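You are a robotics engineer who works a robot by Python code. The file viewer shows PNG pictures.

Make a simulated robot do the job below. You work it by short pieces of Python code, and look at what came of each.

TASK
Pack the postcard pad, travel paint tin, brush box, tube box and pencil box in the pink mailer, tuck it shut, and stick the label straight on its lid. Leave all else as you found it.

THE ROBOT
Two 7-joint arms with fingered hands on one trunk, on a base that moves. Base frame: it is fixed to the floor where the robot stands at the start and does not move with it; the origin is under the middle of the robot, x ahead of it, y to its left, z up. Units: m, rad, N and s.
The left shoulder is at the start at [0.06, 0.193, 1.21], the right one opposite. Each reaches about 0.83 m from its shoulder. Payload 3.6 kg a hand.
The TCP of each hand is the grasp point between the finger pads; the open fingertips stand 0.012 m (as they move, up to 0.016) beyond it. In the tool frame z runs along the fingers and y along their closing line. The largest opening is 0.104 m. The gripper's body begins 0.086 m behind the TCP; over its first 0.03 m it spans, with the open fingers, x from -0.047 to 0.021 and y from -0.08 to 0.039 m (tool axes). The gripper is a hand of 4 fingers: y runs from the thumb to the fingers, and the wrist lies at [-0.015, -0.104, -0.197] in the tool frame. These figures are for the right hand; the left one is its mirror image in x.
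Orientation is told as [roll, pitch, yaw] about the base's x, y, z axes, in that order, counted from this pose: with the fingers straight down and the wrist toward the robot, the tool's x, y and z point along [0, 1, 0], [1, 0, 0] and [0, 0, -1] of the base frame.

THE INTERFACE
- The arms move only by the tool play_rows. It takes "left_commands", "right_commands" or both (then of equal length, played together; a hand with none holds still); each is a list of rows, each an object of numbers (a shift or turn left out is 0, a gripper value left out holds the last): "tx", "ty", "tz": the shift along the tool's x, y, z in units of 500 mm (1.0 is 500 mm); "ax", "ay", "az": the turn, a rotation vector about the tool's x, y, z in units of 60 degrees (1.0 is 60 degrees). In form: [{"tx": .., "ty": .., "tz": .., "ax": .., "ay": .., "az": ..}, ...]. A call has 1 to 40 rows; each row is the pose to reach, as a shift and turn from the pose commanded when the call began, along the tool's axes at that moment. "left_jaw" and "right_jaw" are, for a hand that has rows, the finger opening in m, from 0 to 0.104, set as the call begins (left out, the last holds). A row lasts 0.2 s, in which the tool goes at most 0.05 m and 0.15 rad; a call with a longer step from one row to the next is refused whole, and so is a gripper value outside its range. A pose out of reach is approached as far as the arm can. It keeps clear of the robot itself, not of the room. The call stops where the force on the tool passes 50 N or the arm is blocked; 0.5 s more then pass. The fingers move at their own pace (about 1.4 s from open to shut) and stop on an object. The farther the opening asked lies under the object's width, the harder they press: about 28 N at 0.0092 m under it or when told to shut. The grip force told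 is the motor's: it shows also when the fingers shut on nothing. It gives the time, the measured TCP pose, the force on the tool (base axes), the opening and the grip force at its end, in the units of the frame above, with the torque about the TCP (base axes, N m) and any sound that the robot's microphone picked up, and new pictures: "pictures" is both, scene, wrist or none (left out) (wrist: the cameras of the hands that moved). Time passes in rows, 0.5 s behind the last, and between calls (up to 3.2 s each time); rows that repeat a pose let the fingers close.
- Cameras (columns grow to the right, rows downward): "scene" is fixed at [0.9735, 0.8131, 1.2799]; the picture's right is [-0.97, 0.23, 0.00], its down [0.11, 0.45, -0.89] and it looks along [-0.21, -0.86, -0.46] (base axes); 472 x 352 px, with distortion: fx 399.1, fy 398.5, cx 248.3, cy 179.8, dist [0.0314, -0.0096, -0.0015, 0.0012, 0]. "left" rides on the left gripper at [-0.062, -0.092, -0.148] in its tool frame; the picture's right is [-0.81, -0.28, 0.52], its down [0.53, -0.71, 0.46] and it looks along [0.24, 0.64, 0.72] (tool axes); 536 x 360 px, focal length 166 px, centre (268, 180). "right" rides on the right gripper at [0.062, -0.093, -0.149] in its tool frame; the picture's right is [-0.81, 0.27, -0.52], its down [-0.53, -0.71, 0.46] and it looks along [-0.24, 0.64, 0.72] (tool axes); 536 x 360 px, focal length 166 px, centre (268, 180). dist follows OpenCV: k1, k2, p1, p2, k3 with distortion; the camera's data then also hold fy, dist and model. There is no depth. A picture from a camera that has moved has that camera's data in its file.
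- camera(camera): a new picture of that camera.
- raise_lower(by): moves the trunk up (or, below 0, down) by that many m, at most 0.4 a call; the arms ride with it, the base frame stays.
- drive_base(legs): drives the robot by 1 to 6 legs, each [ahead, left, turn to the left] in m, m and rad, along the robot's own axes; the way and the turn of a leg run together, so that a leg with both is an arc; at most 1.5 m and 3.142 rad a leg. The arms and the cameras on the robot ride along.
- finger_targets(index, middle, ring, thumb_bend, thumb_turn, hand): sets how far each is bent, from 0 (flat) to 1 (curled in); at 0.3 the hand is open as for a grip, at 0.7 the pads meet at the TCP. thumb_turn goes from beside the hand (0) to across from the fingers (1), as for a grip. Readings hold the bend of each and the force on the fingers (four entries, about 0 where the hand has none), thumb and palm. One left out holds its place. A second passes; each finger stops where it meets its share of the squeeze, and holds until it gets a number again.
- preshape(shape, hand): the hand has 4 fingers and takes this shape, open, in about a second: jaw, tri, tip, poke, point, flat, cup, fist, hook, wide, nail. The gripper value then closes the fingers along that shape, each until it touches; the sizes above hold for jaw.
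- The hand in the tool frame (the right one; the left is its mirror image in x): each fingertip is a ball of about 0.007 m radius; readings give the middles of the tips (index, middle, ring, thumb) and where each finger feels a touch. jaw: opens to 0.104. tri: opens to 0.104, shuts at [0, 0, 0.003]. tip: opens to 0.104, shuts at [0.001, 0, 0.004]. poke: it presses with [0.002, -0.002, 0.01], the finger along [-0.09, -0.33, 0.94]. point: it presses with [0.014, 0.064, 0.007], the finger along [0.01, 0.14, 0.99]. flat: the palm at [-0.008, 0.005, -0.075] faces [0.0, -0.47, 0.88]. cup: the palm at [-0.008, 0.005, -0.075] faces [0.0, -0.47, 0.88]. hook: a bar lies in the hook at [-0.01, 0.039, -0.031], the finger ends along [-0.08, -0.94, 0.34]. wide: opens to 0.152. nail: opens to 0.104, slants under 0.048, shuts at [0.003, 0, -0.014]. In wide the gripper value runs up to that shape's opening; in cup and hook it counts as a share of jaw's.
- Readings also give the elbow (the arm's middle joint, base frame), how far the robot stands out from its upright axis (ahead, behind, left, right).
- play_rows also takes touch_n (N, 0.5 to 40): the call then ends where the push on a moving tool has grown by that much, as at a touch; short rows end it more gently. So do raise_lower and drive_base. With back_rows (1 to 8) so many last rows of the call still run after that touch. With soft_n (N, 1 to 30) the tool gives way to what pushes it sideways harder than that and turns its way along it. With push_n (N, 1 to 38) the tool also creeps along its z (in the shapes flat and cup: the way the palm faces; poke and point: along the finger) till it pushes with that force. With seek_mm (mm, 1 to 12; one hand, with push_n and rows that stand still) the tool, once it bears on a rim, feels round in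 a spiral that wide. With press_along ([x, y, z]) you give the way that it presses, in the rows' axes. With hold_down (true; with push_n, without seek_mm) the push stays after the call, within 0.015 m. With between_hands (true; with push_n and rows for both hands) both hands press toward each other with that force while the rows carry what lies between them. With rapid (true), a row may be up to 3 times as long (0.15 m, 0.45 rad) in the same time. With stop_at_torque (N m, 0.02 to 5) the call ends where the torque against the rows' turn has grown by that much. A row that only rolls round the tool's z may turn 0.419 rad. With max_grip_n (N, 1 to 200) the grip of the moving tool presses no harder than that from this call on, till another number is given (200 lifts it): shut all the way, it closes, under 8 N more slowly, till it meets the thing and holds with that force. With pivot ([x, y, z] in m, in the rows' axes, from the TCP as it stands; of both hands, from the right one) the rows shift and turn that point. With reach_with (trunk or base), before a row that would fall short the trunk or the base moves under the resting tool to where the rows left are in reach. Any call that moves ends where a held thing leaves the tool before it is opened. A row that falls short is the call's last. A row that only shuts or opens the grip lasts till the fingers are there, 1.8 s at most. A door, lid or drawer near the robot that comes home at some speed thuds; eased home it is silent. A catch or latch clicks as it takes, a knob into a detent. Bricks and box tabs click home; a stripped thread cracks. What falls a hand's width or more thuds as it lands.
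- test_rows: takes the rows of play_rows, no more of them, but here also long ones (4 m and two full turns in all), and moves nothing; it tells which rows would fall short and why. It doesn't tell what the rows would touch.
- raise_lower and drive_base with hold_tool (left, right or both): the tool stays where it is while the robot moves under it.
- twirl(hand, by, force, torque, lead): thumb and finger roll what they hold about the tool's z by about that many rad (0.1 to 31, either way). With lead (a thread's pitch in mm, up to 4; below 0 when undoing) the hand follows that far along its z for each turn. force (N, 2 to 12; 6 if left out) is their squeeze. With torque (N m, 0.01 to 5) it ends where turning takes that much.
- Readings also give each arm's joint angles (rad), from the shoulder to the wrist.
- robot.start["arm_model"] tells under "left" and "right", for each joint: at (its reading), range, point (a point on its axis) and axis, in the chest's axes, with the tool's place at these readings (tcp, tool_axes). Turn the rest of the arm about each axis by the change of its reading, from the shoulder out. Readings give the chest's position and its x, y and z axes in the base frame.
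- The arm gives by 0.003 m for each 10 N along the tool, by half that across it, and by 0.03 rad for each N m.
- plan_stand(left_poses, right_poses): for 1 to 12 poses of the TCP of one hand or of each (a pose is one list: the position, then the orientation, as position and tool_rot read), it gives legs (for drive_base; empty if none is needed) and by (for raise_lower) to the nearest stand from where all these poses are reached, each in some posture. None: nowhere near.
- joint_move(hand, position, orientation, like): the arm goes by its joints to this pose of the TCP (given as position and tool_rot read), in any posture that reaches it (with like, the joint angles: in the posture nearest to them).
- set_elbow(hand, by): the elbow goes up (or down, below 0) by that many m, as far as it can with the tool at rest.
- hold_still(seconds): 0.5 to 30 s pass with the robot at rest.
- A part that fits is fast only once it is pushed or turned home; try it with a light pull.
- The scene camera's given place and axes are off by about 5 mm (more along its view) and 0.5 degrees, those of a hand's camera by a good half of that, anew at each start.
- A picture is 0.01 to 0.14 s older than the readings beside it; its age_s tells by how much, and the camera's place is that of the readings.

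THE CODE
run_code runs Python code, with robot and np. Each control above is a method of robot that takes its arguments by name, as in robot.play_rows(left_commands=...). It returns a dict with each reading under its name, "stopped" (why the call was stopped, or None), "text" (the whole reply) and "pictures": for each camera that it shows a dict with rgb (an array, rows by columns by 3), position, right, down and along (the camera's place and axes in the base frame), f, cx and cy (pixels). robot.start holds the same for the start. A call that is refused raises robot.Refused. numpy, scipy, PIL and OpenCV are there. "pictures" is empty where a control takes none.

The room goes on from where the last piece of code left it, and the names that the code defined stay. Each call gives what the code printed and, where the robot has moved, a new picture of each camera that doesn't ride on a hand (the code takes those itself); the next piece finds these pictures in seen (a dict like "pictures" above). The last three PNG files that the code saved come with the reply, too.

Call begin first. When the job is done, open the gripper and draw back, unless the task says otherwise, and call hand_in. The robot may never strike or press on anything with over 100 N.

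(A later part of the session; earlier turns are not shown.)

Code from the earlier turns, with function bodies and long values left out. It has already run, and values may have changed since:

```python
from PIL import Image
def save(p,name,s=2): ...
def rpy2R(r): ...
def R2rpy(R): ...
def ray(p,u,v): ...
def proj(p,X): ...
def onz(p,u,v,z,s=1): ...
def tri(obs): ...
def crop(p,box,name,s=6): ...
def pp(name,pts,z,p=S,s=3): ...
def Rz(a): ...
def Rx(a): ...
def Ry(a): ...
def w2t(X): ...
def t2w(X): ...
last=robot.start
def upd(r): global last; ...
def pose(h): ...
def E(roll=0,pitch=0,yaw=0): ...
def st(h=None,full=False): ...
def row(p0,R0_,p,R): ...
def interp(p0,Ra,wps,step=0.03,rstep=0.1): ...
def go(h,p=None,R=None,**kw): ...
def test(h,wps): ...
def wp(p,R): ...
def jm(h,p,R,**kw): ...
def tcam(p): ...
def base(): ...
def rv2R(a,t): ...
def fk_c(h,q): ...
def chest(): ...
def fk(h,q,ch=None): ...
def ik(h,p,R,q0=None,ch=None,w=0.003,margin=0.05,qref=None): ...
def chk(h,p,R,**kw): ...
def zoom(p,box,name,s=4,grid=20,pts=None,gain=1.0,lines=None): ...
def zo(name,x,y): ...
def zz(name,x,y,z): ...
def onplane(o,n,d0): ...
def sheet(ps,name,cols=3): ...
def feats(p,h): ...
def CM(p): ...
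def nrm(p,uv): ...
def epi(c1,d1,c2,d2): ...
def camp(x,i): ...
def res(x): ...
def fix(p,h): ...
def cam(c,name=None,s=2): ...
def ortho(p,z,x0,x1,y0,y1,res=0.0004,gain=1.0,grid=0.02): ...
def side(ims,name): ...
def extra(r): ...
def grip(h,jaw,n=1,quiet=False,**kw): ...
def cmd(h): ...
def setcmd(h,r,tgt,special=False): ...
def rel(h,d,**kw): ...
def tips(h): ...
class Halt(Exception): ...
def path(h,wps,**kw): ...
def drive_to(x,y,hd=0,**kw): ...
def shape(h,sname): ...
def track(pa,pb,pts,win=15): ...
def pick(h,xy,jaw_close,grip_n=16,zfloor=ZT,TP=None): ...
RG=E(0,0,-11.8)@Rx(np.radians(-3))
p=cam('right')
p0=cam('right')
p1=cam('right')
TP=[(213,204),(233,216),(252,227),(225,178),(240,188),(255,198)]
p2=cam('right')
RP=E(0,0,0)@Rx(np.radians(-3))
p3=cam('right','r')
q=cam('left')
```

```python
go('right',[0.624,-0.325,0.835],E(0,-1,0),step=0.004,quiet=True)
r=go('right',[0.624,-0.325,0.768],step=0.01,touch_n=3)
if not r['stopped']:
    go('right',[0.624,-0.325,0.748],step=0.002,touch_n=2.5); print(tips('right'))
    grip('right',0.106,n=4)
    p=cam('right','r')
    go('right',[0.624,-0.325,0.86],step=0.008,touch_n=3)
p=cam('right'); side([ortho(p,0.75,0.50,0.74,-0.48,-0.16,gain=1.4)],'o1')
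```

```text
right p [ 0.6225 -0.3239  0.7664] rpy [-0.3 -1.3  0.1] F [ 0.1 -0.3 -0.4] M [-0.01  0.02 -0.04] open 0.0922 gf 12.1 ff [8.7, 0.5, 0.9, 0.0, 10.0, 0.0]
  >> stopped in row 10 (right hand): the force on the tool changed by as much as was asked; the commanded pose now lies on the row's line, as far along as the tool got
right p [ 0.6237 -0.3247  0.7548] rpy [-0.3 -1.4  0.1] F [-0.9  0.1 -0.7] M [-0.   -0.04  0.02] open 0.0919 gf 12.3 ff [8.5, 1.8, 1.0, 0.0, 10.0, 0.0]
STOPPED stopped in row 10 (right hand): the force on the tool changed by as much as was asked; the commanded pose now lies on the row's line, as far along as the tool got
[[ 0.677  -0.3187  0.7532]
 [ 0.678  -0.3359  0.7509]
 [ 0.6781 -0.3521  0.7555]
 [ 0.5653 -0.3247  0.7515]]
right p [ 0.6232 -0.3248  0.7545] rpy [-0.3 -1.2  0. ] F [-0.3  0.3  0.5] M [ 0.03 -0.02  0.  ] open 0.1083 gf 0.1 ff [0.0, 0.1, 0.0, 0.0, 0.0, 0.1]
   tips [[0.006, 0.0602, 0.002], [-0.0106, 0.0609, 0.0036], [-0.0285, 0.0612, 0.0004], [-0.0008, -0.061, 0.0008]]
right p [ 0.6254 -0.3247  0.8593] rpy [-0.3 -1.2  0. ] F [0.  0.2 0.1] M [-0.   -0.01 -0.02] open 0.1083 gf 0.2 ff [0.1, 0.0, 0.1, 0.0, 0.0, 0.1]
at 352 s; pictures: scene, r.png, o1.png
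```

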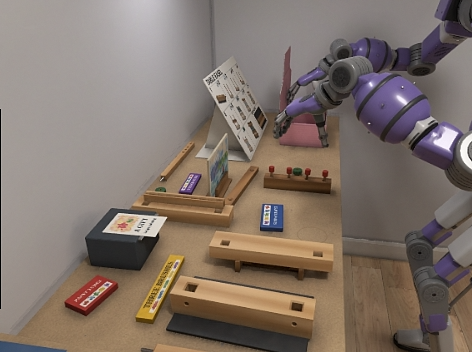

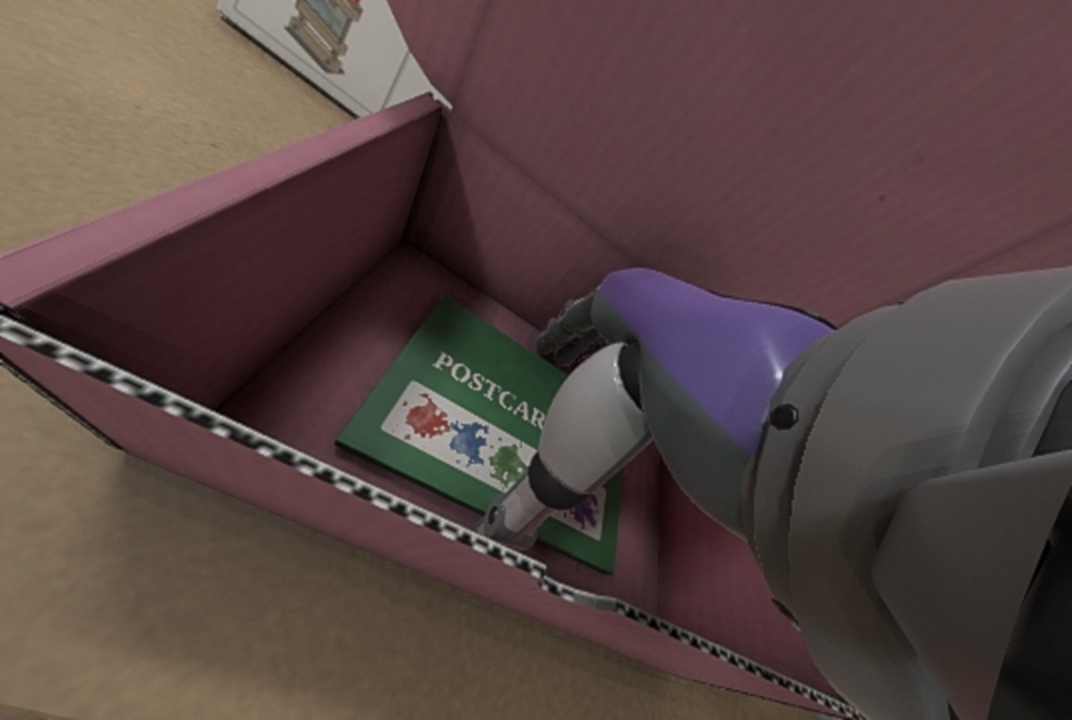

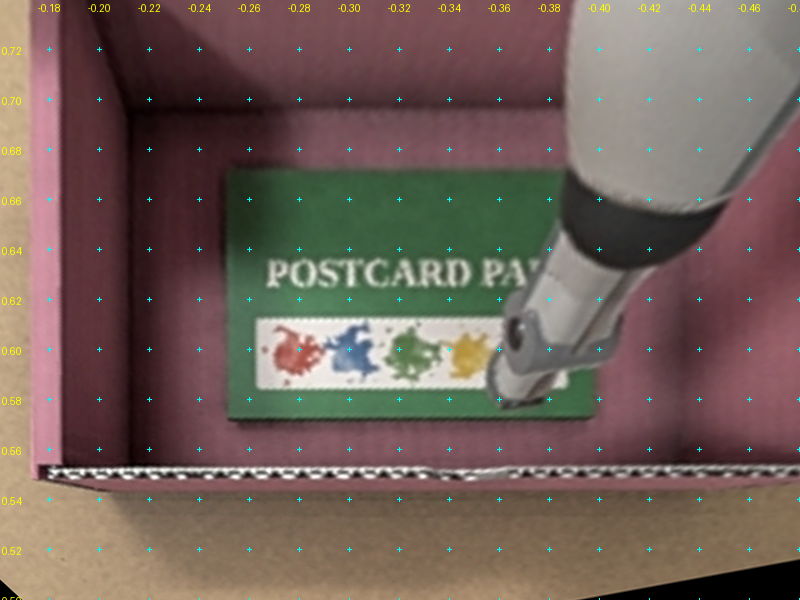

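```python
path('right',[([0.60,-0.32,0.88],E(0,0,0)),([0.585,-0.09,0.88],None)],quiet=True)
shape('right','jaw')
drive_to(0.15,0.40,0)
go('right',[0.655,0.302,0.84],E(0,0,5),jaw=0.075,quiet=True)
go('right',[0.655,0.302,0.785],step=0.015)
p=cam('right'); q=cam('left')
side([ortho(q,0.753,0.58,0.76,0.19,0.41),ortho(p,0.753,0.58,0.76,0.19,0.41,gain=1.4)],'o1')
```

```text
jaw 0.0992 [[0.0062, 0.0593, 0.0031], [-0.0104, 0.0596, 0.0042], [-0.0278, 0.0604, 0.0001], [-0.0003, -0.0597, 0.0019]] [0.3, 0.3, 0.3, 0.3, 0.97]
left p [0.639  0.5695 0.9277] rpy [-12.3  -5.2 -20.7] F [-0.3 -0.3  0.9] M [0.   0.   0.01] open 0.1025 gf 0.1 ff [0.1, 0.0, 0.0, 0.0, 0.1, 0.0]
   q [0.744, 0.726, -0.281, 2.084, 0.892, -1.288, 0.311] elbow [0.316 0.796 0.991] tips [[-0.0065, 0.0569, 0.0032], [0.011, 0.0582, 0.0045], [0.0266, 0.059, 0.0004], [0.0004, -0.0598, 0.0021]] bend [0.31, 0.3, 0.3, 0.3, 0.97]
right p [0.6246 0.2762 0.8801] rpy [ 0.2  0.2 -0.1] F [ 0.3  0.9 -0.2] M [-0.    0.03 -0.01] open 0.0992 gf 0.1 ff [0.0, 0.0, 0.1, 0.0, 0.0, 0.0]
   q [0.789, 0.501, -0.574, 2.147, 0.246, -1.623, 0.726] elbow [0.335 0.078 0.957] tips [[0.0062, 0.0593, 0.0031], [-0.0104, 0.0596, 0.0042], [-0.0278, 0.0604, 0.0001], [-0.0003, -0.0597, 0.0019]] bend [0.3, 0.3, 0.3, 0.3, 0.97]
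base [0.1519 0.4044] -0.5955514267300579 trunk [-0.44, 0.096] chest [0.1953 0.4044 1.2175] out [0.563, 0.26, 0.471, 0.402]
right p [0.654  0.3008 0.7856] rpy [-0.1  0.   4.8] F [0.8 0.5 0. ] M [0.01 0.02 0.01] open 0.0775 gf 0.1 ff [0.0, 0.0, 0.0, 0.1, 0.0, 0.0]
at 363 s; pictures: scene, o1.png
```

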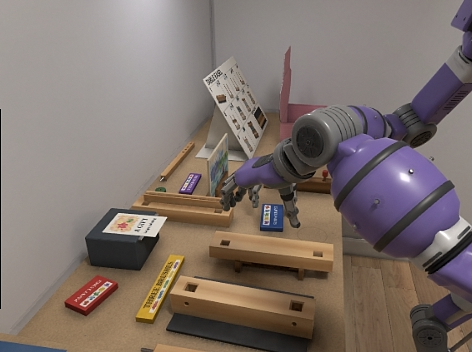

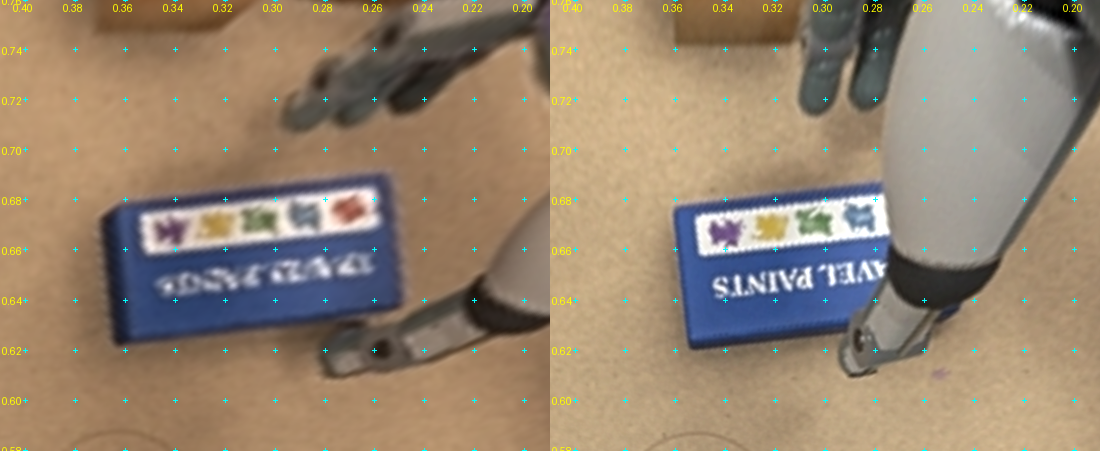

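```python
go('right',[0.657,0.304,0.785],E(0,0,6.5),quiet=True)
p0,p1,p2=pick('right',(0.657,0.304),0.03,TP=[(241,183),(255,192),(240,202),(250,208)])
assert last['right_finger_force']>8 and last['right_opening']>0.044
path('right',[([0.657,0.304,0.80],None),([0.635,0.304,0.84],E(0,0,0))],step=0.015,rstep=0.05,quiet=True)
drive_to(0.11,0.03,0)
path('right',[([0.60,-0.09,0.85],E(0,0,0)),([0.61,-0.325,0.85],None),([0.634,-0.325,0.84],None)],step=0.02,rstep=0.04,quiet=True); print(last['stands out'])
r=go('right',[0.634,-0.325,0.775],step=0.01,touch_n=3)
if not r['stopped']:
    go('right',[0.636,-0.325,0.755],step=0.002,touch_n=2.5); print(tips('right'))
p=cam('right','r')
```

```text
>> stopped in row 8 (right hand): the force on the tool changed by as much as was asked; the commanded pose now lies on the row's line, as far along as the tool got
right p [0.6583 0.3055 0.7516] rpy [ 0.2 -0.1  6.5] F [-0.  -0.2  0.8] M [-0.    0.01 -0.02] open 0.0692 gf 6.8 ff [0.1, 0.5, 0.1, 0.0, 0.8, 0.1]
STOPPED stopped in row 8 (right hand): the force on the tool changed by as much as was asked; the commanded pose now lies on the row's line, as far along as the tool got
[0.7473 0.7484 0.7517 0.7482]
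right p [0.6584 0.3055 0.7516] rpy [ 0.2 -0.1  6.5] F [ 0.3 -0.7  0.4] M [ 0.02 -0.1   0.  ] open 0.05 gf 16.2 ff [8.1, 6.7, 1.9, 0.0, 14.7, 0.0]
   tips [[0.0064, 0.0331, 0.0037], [-0.0116, 0.0341, 0.0036], [-0.0276, 0.0338, 0.0009], [-0.0002, -0.0326, 0.0039]]
[0.748  0.748  0.7507 0.7476]
right p [0.6586 0.306  0.7723] rpy [0.3 0.  6.5] F [-0.1 -0.2 -1.7] M [0.01 0.02 0.  ] open 0.0496 gf 16.2 ff [7.9, 5.4, 1.5, 0.1, 14.9, 0.0]
right p [0.6585 0.3059 0.772 ] rpy [0.3 0.  6.5] F [ 0.3  0.1 -0.9] M [-0.02 -0.02  0.01] open 0.0497 gf 16.2 ff [7.8, 5.3, 1.8, 0.0, 14.7, 0.1]
[[0.1, 0.02], [-0.03, -0.01], [0.34, 0.2], [0.26, 0.27]]
[[-0.32, 0.17], [-0.41, 0.0], [-0.18, 0.3], [-0.23, 0.25]]
left p [0.5975 0.1908 0.9276] rpy [-12.1  -5.  -20.4] F [-0.3 -0.3  0.1] M [-0.09  0.   -0.02] open 0.1025 gf 0.0 ff [0.1, 0.0, 0.1, 0.1, 0.0, 0.0]
   q [0.744, 0.726, -0.281, 2.084, 0.892, -1.288, 0.312] elbow [0.271 0.416 0.992] tips [[-0.0065, 0.0569, 0.0032], [0.011, 0.0582, 0.0045], [0.0266, 0.059, 0.0004], [0.0004, -0.0598, 0.0021]] bend [0.31, 0.3, 0.3, 0.3, 0.97]
right p [ 0.5962 -0.074   0.8403] rpy [ 0.1 -0.1  0.5] F [ 0.  -0.3 -2.2] M [0.   0.01 0.01] open 0.0498 gf 16.1 ff [7.7, 5.7, 1.8, 0.0, 15.3, 0.0]
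   q [0.756, 0.407, -0.628, 2.019, 0.127, -1.522, 0.716] elbow [ 0.293 -0.276  0.937] tips [[0.0048, 0.0321, 0.0041], [-0.0109, 0.0341, 0.0034], [-0.0267, 0.0329, 0.001], [-0.0001, -0.0335, 0.0021]] bend [0.51, 0.51, 0.51, 0.53, 1.0]
base [0.1138 0.0234] 0.3784768249923425 trunk [-0.44, 0.096] chest [0.1551 0.0234 1.2179] out [0.563, 0.26, 0.471, 0.372]
[0.586, 0.26, 0.471, 0.5]
right p [ 0.6342 -0.3257  0.7747] rpy [0.1 0.1 0.1] F [-1.  -1.2 -0.4] M [ 0.   -0.01  0.02] open 0.05 gf 16.2 ff [8.2, 5.9, 1.0, 0.0, 15.0, 0.0]
  >> stopped in row 9 (right hand): the force on the tool changed by as much as was asked; the commanded pose now lies on the row's line, as far along as the tool got
right p [ 0.634  -0.3254  0.7629] rpy [ 0.1  0.1 -0. ] F [ 0.4 -0.6 -0.4] M [ 0.    0.   -0.02] open 0.05 gf 15.6 ff [8.5, 5.9, 1.3, 0.1, 15.4, 0.1]
STOPPED stopped in row 9 (right hand): the force on the tool changed by as much as was asked; the commanded pose now lies on the row's line, as far along as the tool got
[[ 0.6655 -0.3202  0.7588]
 [ 0.6663 -0.3359  0.7601]
 [ 0.6671 -0.3534  0.7623]
 [ 0.6008 -0.3253  0.76  ]]
at 387 s; pictures: scene, r.png
```

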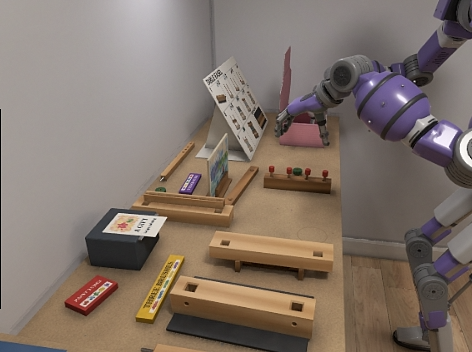

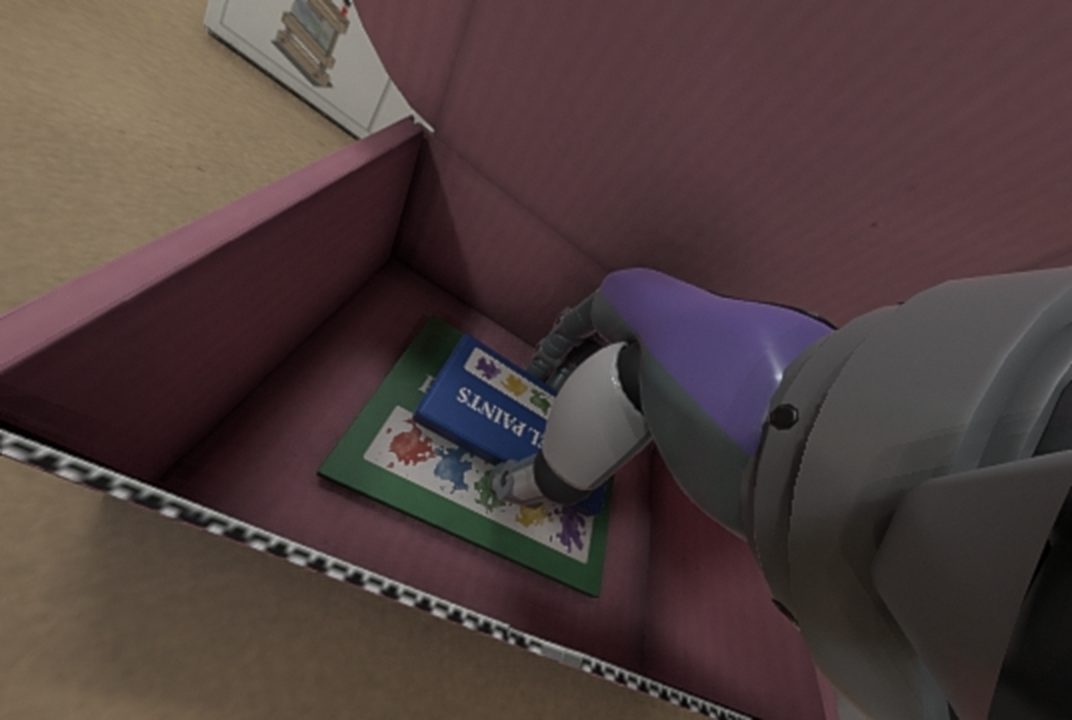

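```python
grip('right',0.063,n=3)
go('right',[0.632,-0.325,0.86],step=0.01,touch_n=3)
p=cam('right'); side([ortho(p,0.763,0.50,0.74,-0.48,-0.16,gain=1.4)],'o1')
path('right',[([0.60,-0.32,0.89],E(0,0,0)),([0.58,-0.12,0.92],None)],quiet=True)
go('left',[0.58,0.26,0.95],E(0,-10,-5),quiet=True)
drive_to(0.15,0.62,0)
drive_to(0.26,0.62,0)
p=cam('right','r'); q=cam('left','l')
```

```text
right p [ 0.6342 -0.3253  0.7628] rpy [ 0.1  0.1 -0. ] F [0.1 0.  0.4] M [ 0.04  0.02 -0.01] open 0.0625 gf 0.0 ff [0.0, 0.1, 0.0, 0.0, 0.0, 0.0]
   tips [[0.0058, 0.0381, 0.003], [-0.0115, 0.0381, 0.0046], [-0.0279, 0.0385, -0.0001], [0.0004, -0.0397, 0.0032]]
right p [ 0.632  -0.325   0.8591] rpy [ 0.1  0.1 -0. ] F [-0.  -0.7  0.1] M [-0.03 -0.03 -0.04] open 0.0625 gf 0.0 ff [0.0, 0.0, 0.0, 0.0, 0.1, 0.0]
left p [0.6201 0.8312 0.9523] rpy [ -0.3 -10.3  -5.6] F [ 0.2 -0.4  0.4] M [-0.02  0.    0.05] open 0.1025 gf 0.0 ff [0.0, 0.0, 0.0, 0.0, 0.0, 0.0]
   q [0.576, 0.833, -0.161, 2.323, 0.557, -1.374, 0.564] elbow [0.272 1.021 1.004] tips [[-0.0065, 0.0569, 0.0032], [0.011, 0.0582, 0.0045], [0.0266, 0.059, 0.0004], [0.0004, -0.0598, 0.0021]] bend [0.31, 0.3, 0.3, 0.3, 0.97]
right p [0.6189 0.4514 0.9205] rpy [ 0.1  0.1 -0.6] F [ 0.8 -0.2  0.1] M [ 0.01 -0.03  0.03] open 0.0625 gf 0.0 ff [0.1, 0.1, 0.1, 0.0, 0.0, 0.1]
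   q [0.862, 0.564, -0.541, 2.227, 0.351, -1.721, 0.749] elbow [0.347 0.249 0.977] tips [[0.0058, 0.0381, 0.003], [-0.0115, 0.0381, 0.0046], [-0.0279, 0.0385, -0.0001], [0.0002, -0.0393, 0.0031]] bend [0.46, 0.45, 0.46, 0.46, 0.99]
base [0.1507 0.5975] -0.48095986770389315 trunk [-0.44, 0.097] chest [0.1945 0.5973 1.2186] out [0.541, 0.26, 0.498, 0.421]
left p [0.728  0.8575 0.9505] rpy [ -0.2 -10.3  -5.2] F [1.1 0.6 0.3] M [ 0.04 -0.   -0.01] open 0.1025 gf 0.1 ff [0.1, 0.0, 0.0, 0.0, 0.0, 0.0]
   q [0.576, 0.833, -0.161, 2.323, 0.557, -1.372, 0.564] elbow [0.38  1.041 1.002] tips [[-0.0065, 0.0569, 0.0032], [0.011, 0.0582, 0.0045], [0.0266, 0.059, 0.0004], [0.0004, -0.0598, 0.0021]] bend [0.31, 0.3, 0.3, 0.3, 0.97]
right p [0.7278 0.4773 0.9192] rpy [ 0.1  0.  -0.1] F [-0.4 -0.2  0.3] M [-0.   -0.01 -0.01] open 0.0625 gf 0.1 ff [0.1, 0.0, 0.1, 0.0, 0.0, 0.1]
   q [0.862, 0.564, -0.541, 2.227, 0.351, -1.721, 0.749] elbow [0.458 0.273 0.972] tips [[0.0058, 0.0381, 0.003], [-0.0115, 0.0381, 0.0046], [-0.0279, 0.0385, -0.0001], [0.0002, -0.0393, 0.0031]] bend [0.46, 0.45, 0.46, 0.46, 0.99]
base [0.26   0.6185] -0.309072529164646 trunk [-0.44, 0.097] chest [0.3039 0.6199 1.2165] out [0.541, 0.26, 0.498, 0.421]
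at 404 s; pictures: scene, o1.png, r.png, l.png
```

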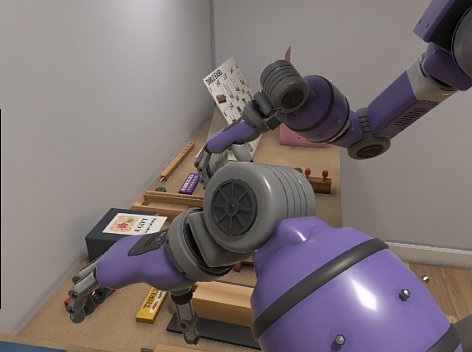

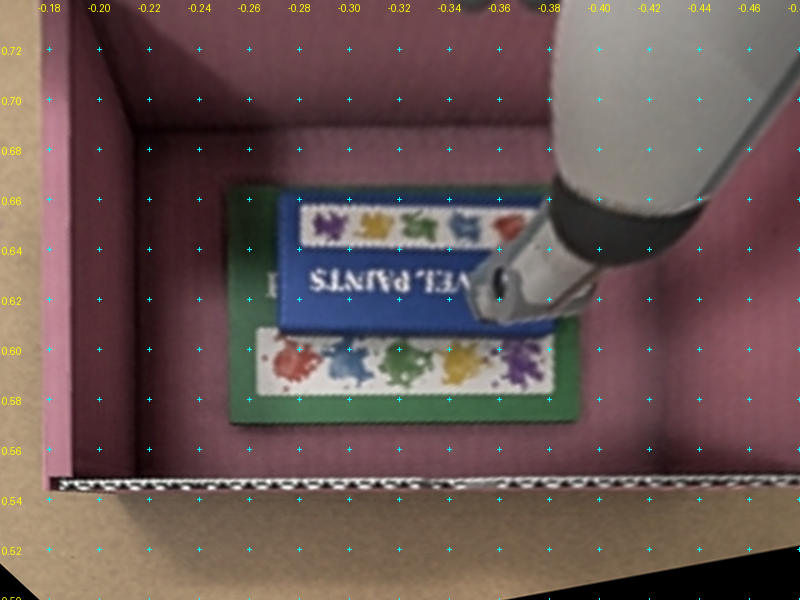

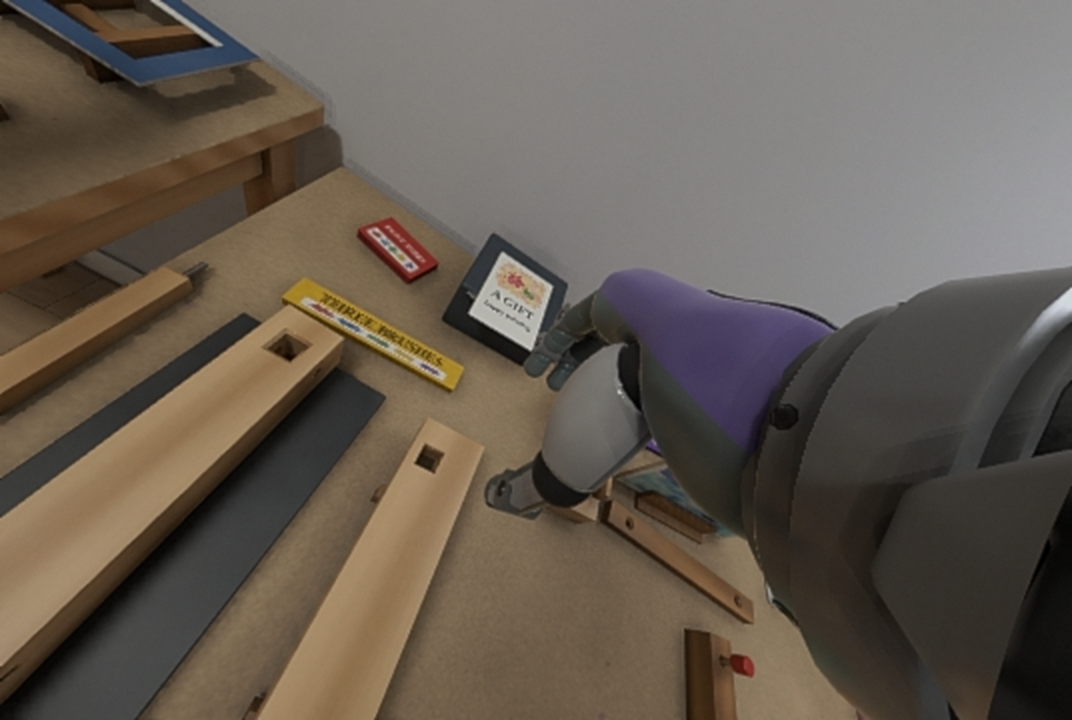

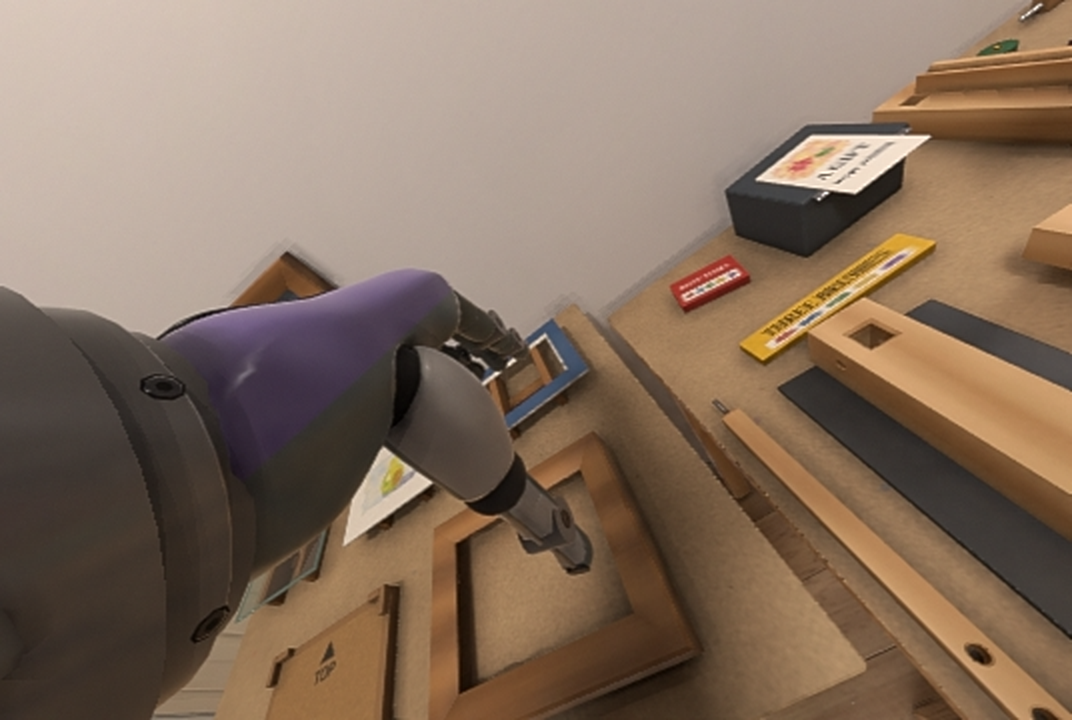

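```python
PA,PB=p,q
zoom(p,(130,95,300,235),'pa',7,gain=1.4); zoom(q,(325,50,485,205),'pb',7)
print('side table',tri([(p,322,108,2),(q,575,305,2)]))
print('frame',tri([(p,135,85,2),(q,592,368,2)]))
```

```text
side table (array([1.026 , 0.7947, 0.7978]), array([0.0001, 0.0001]))
frame (array([0.8596, 0.8215, 0.834 ]), array([0.0002, 0.0002]))
at 404 s; pictures: pa.png, pb.png
```

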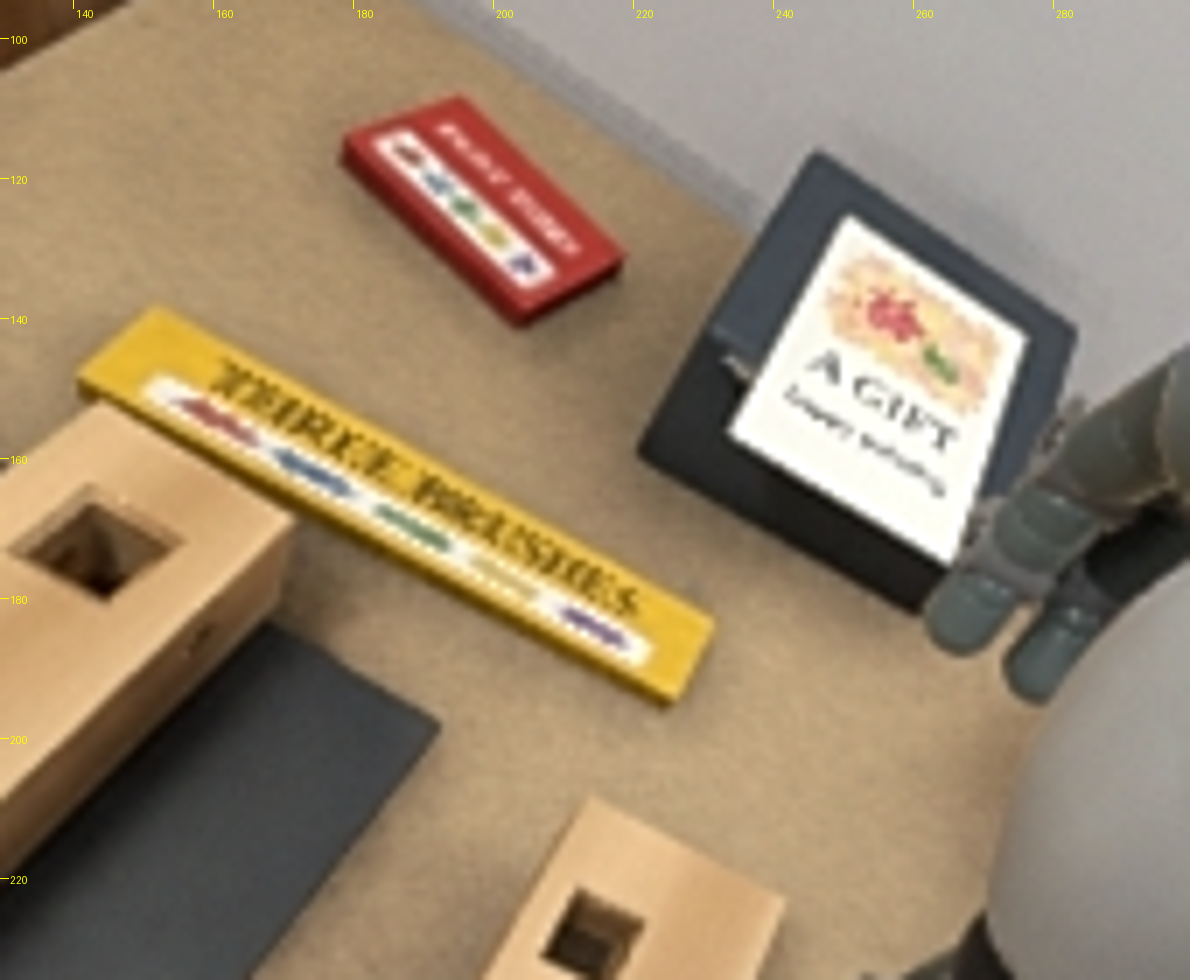

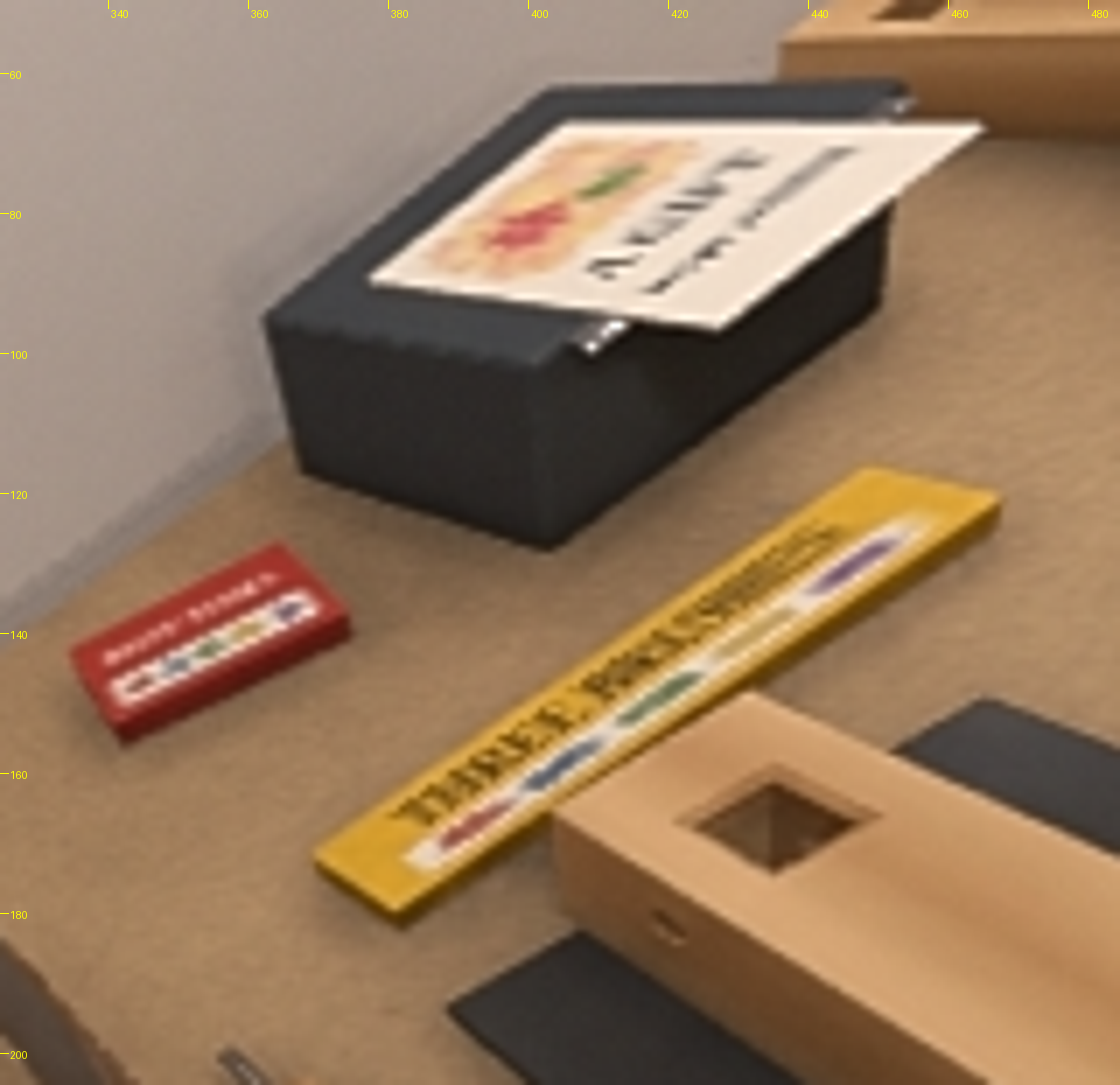

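```python
G={}
for n,a,b in [('yFL',(158,305),(313,853)),('yFR',(715,623),(868,467)),('yNR',(674,694),(1001,497)),('yNL',(78,372),(400,911)),
 ('rFL',(461,94),(70,657)),('rFR',(627,252),(280,540)),('rNR',(518,308),(350,614)),('rNL',(342,138),(122,724)),
 ('lFL',(848,214),(366,279)),('lFR',(1030,339),(563,122)),('lNR',(951,563),(988,126)),('lNL',(728,433),(720,329)),
 ('dFL',(815,149),(264,317)),('dFR',(1078,327),(548,87)),('dNL',(712,330),(545,360)),('dNLb',(637,455),(550,552)),
 ('beamL',(103,403),(553,811)),('beamR',(295,517),(753,690)),('mat',(441,725),(985,696))]:
    X,e=tri([zo('pa',*a),zo('pb',*b)]); G[n]=X; print(n,X,e)
for k in 'yrl':
    c=np.mean([G[k+s_] for s_ in ['FL','FR','NR','NL']],0); d=G[k+'FL']+G[k+'NL']-G[k+'FR']-G[k+'NR']; d2=G[k+'FL']+G[k+'FR']-G[k+'NL']-G[k+'NR']
    print(k,c,np.degrees(np.arctan2(-d[0],d[1])),np.degrees(np.arctan2(d2[1],d2[0])),np.linalg.norm(d)/2,np.linalg.norm(d2)/2)
print('yellow bottom',onplane(zo('pb',402,928),[0,1,0],G['yNL'][1]),onplane(zo('pb',400,911),[0,1,0],G['yNL'][1]))
print('red bottom',onplane(zo('pb',124,745),[0,1,0],G['rNL'][1]),onplane(zo('pb',122,724),[0,1,0],G['rNL'][1]))
```

```text
yFL [0.8447 0.6835 0.7529] [0.0003 0.0003]
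yFR [0.8504 0.5045 0.7506] [0.0005 0.0005]
yNR [0.819  0.5051 0.752 ] [0.0001 0.0001]
yNL [0.813  0.6824 0.753 ] [0.0003 0.0003]
rFL [0.9878 0.6763 0.7523] [0.0012 0.0012]
rFR [0.9663 0.5977 0.755 ] [0.0001 0.0001]
rNR [0.9143 0.6122 0.7556] [0.0002 0.0002]
rNL [0.9343 0.6873 0.7564] [0.0001 0.0001]
lFL [0.9803 0.5389 0.816 ] [0. 0.]
lFR [0.9874 0.4599 0.8132] [0.0004 0.0004]
lNR [0.8699 0.457  0.8142] [0. 0.]
lNL [0.8651 0.5335 0.8148] [0.0002 0.0002]
dFL [1.003  0.5607 0.8138] [0.0001 0.0001]
dFR [1.0099 0.444  0.8138] [0.0001 0.0001]
dNL [0.8965 0.5535 0.8142] [0.0002 0.0002]
dNLb [0.8995 0.5548 0.7411] [0.0001 0.0001]
beamL [0.7884 0.6561 0.7914] [0.0003 0.0003]
beamR [0.7863 0.6083 0.7923] [0. 0.]
mat [0.7783 0.5561 0.7471] [0.0009 0.0009]
y [0.8318 0.5939 0.7521] 1.8818080732897542 0.4532870942440107 0.1782836253625573 0.03149354423023202
r [0.9507 0.6434 0.7548] -15.114949662222081 -13.56033839687214 0.07957693409318463 0.054353643236899334
l [0.9257 0.4973 0.8146] 4.4288340535141275 2.0148988386353626 0.07800873809749888 0.11642047562884439
yellow bottom [0.8139 0.6824 0.7433] [0.8127 0.6824 0.7529]
red bottom [0.9408 0.6873 0.7403] [0.9342 0.6873 0.7563]
at 404 s; pictures: none, as the robot has not moved
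```

```python
q=chk('right',[0.832,0.59,0.752],E(0,0,1.9))
go('right',[0.825,0.595,0.88],E(0,0,1.9),jaw=0.048,quiet=True)
go('right',[0.8318,0.591,0.81],step=0.012,touch_n=2.5)
go('right',[0.8318,0.591,0.78],step=0.006,touch_n=2.5); st('right',True)
p=cam('right','r'); q=cam('left'); zoom(q,(340,0,536,200),'l',5)
side([ortho(p,0.752,0.76,0.92,0.48,0.72,gain=1.4)],'o1')
```

```text
right [0.832 0.59  0.752] [0. 0. 2.] q [ 0.97  0.18 -0.79  1.36  0.07 -1.15  0.75] err 0.000 0.000 elbow [0.5   0.393 0.953]
right p [0.8336 0.5907 0.8102] rpy [ 0.1 -0.   1.6] F [ 0.3 -0.1 -0.5] M [ 0.01 -0.02  0.  ] open 0.0476 gf 0.0 ff [0.1, 0.1, 0.0, 0.1, 0.0, 0.0]
right p [0.8341 0.5906 0.7795] rpy [ 0.1 -0.   1.6] F [0.2 0.8 0.3] M [ 0.01  0.03 -0.04] open 0.0476 gf 0.0 ff [0.0, 0.0, 0.0, 0.0, 0.0, 0.0]
right p [0.8341 0.5906 0.7795] rpy [ 0.1 -0.   1.6] F [0.2 0.8 0.3] M [ 0.01  0.03 -0.04] open 0.0476 gf 0.0 ff [0.0, 0.0, 0.0, 0.0, 0.0, 0.0]
   q [1.0, 0.19, -0.798, 1.433, 0.096, -1.234, 0.759] elbow [0.507 0.387 0.956] tips [[0.0067, 0.0313, 0.0037], [-0.0104, 0.0308, 0.004], [-0.0278, 0.0316, 0.0004], [0.0006, -0.0316, 0.0029]] bend [0.52, 0.52, 0.51, 0.52, 1.0]
base [0.2602 0.6186] -0.309072529164646 trunk [-0.44, 0.097] chest [0.3025 0.6199 1.2179] out [0.638, 0.26, 0.498, 0.306]
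at 411 s; pictures: scene, r.png, l.png, o1.png
```

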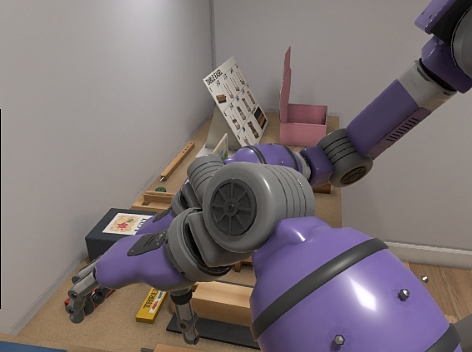

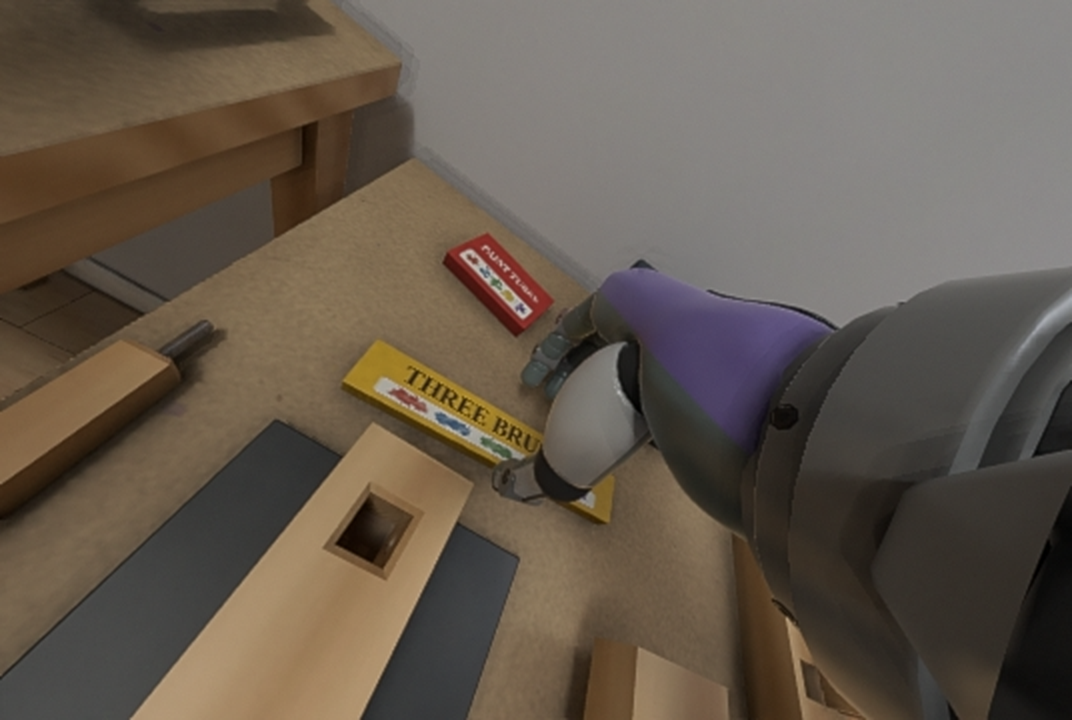

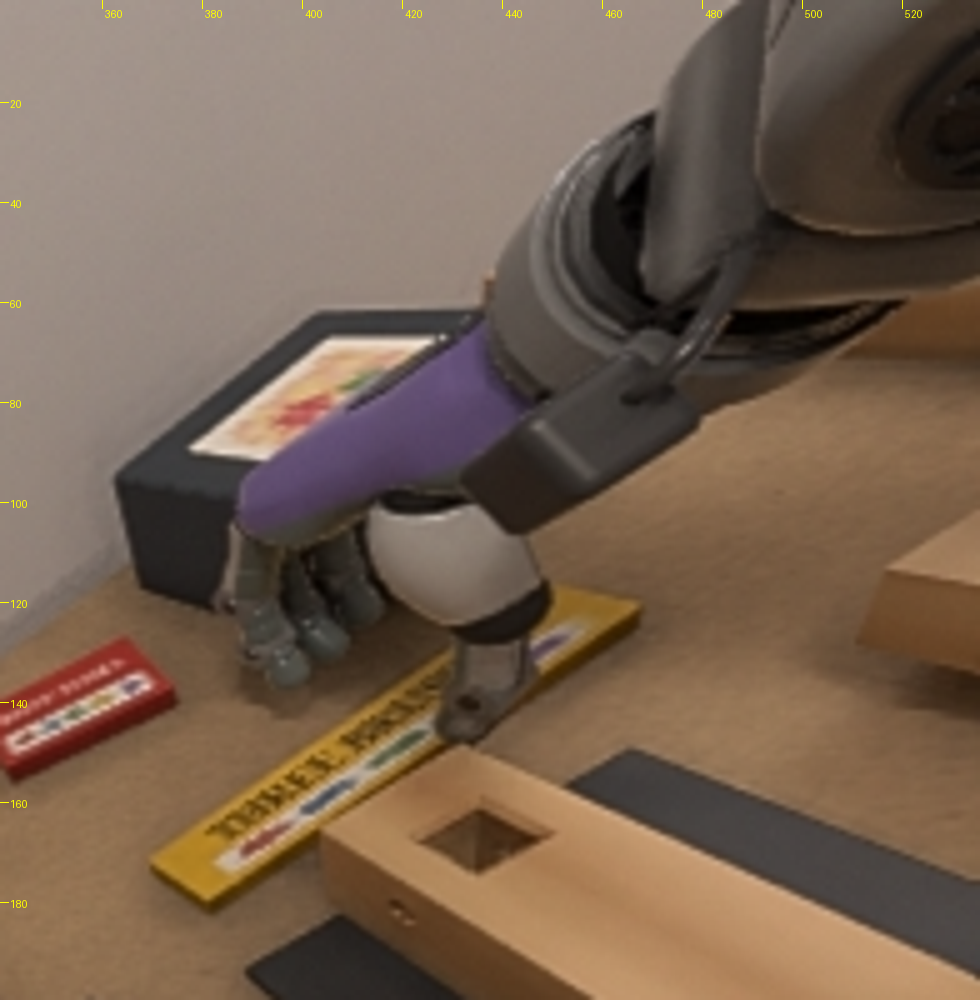

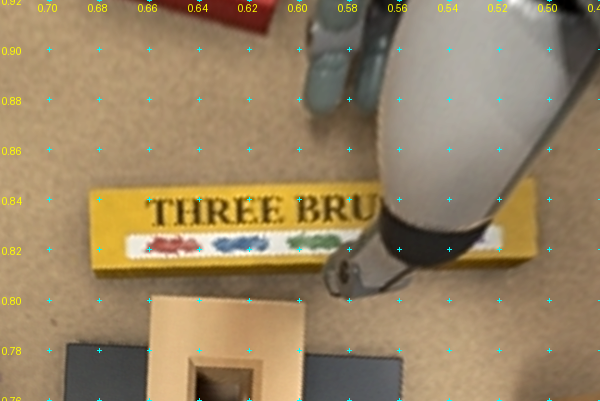

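```python
p0,p1,p2=pick('right',(0.831,0.592),0.01,grip_n=14,TP=[(215,178),(230,186),(245,195),(222,190),(240,202)])
```

```text
>> stopped in row 9 (right hand): the force on the tool changed by as much as was asked; the commanded pose now lies on the row's line, as far along as the tool got
right p [0.8323 0.5917 0.7511] rpy [0.1 0.1 1.6] F [-1.  -0.  -0.1] M [ 0.    0.   -0.02] open 0.0479 gf 0.1 ff [0.1, 0.0, 0.1, 0.0, 0.3, 0.0]
STOPPED stopped in row 9 (right hand): the force on the tool changed by as much as was asked; the commanded pose now lies on the row's line, as far along as the tool got
[0.7473 0.747  0.7506 0.7483]
right p [0.832  0.5914 0.7514] rpy [ 0.1 -0.   1.6] F [-0.7 -0.3  2.9] M [-0.02 -0.02 -0.01] open 0.0254 gf 13.7 ff [8.7, 3.6, 2.1, 0.0, 15.0, 0.0]
   tips [[0.0056, 0.0196, 0.0035], [-0.0114, 0.0202, 0.0035], [-0.0277, 0.0191, 0.0003], [0.001, -0.0217, 0.0031]]
[0.7479 0.7479 0.7511 0.7483]
right p [0.8308 0.5926 0.7705] rpy [ 0.1 -0.   1.6] F [-0.5  0.2 -0.8] M [-0.01 -0.02  0.01] open 0.0253 gf 13.9 ff [7.7, 3.8, 2.6, 0.0, 14.0, 0.1]
right p [0.831  0.5926 0.7709] rpy [ 0.1 -0.   1.6] F [0.2 0.3 0.1] M [-0.01 -0.   -0.05] open 0.0248 gf 14.0 ff [7.5, 3.6, 2.4, 0.0, 13.6, 0.0]
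[[-0.28, 0.69], [-0.18, 0.55], [-0.1, 0.41], [-0.26, 0.57], [-0.14, 0.41]]
[[-0.74, 2.19], [-0.35, 1.61], [-0.1, 1.19], [-0.3, 2.02], [0.22, 1.4]]
at 421 s; pictures: scene, r.png
```

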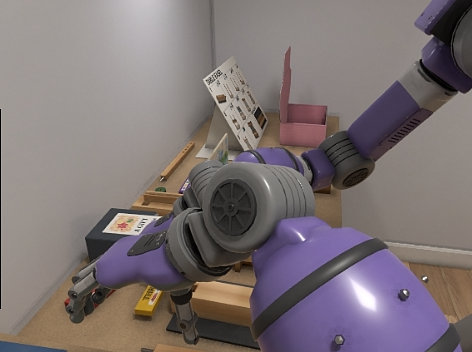

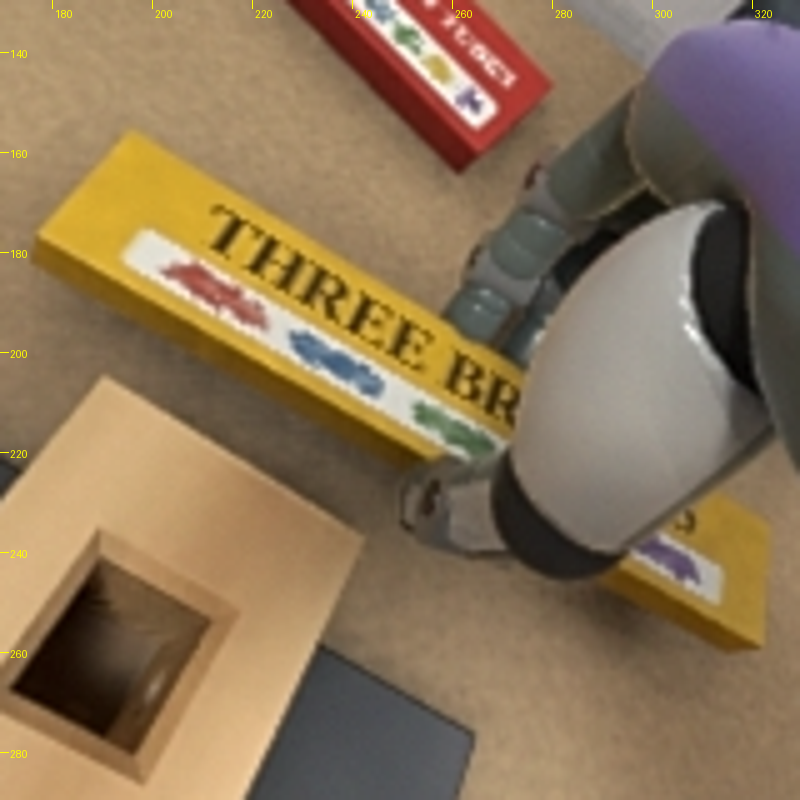

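```python
TP=[(212,187),(236,203),(259,214),(219,177),(240,189),(266,209),(303,242),(255,231),(265,192)]
p3=cam('right'); print(track(p2,p3,TP,9).astype(float).round(2).tolist()); st('right')
upd(robot.hold_still(seconds=3)); p4=cam('right'); print(track(p3,p4,TP,9).astype(float).round(2).tolist()); st('right'); print(last['right_fingertips'])
side([Image.fromarray(np.clip(x['rgb'][145:265,170:330]*1.4,0,255).astype(np.uint8)).resize((800,600),Image.BICUBIC) for x in (p0,p4)],'o1')
q=cam('left'); zoom(q,(360,70,490,190),'l',7)
```

```text
[[-0.05, -0.05], [-0.12, -0.05], [0.31, 0.2], [-0.05, 0.07], [-0.06, 0.08], [0.09, -0.11], [-0.1, -0.05], [-0.1, -0.04], [0.12, 0.06]]
right p [0.831  0.5926 0.7709] rpy [ 0.1 -0.   1.6] F [0.2 0.3 0.1] M [-0.01 -0.   -0.05] open 0.0248 gf 14.0 ff [7.5, 3.6, 2.4, 0.0, 13.6, 0.0]
[[-0.11, -0.13], [-0.22, -0.08], [-0.22, 0.05], [-0.02, -0.15], [-0.13, -0.05], [-0.16, 0.05], [-0.22, 0.26], [-0.27, -0.32], [0.0, 0.03]]
right p [0.831  0.5926 0.7709] rpy [ 0.1 -0.   1.6] F [ 0.7 -0.4  0. ] M [ 0.    0.   -0.01] open 0.0237 gf 13.8 ff [7.5, 3.5, 2.2, 0.0, 13.1, 0.1]
[[0.0068, 0.019, 0.0036], [-0.0114, 0.0202, 0.0035], [-0.0279, 0.0196, 0.0], [-0.0003, -0.022, 0.0029]]
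at 424 s; pictures: scene, o1.png, l.png
```

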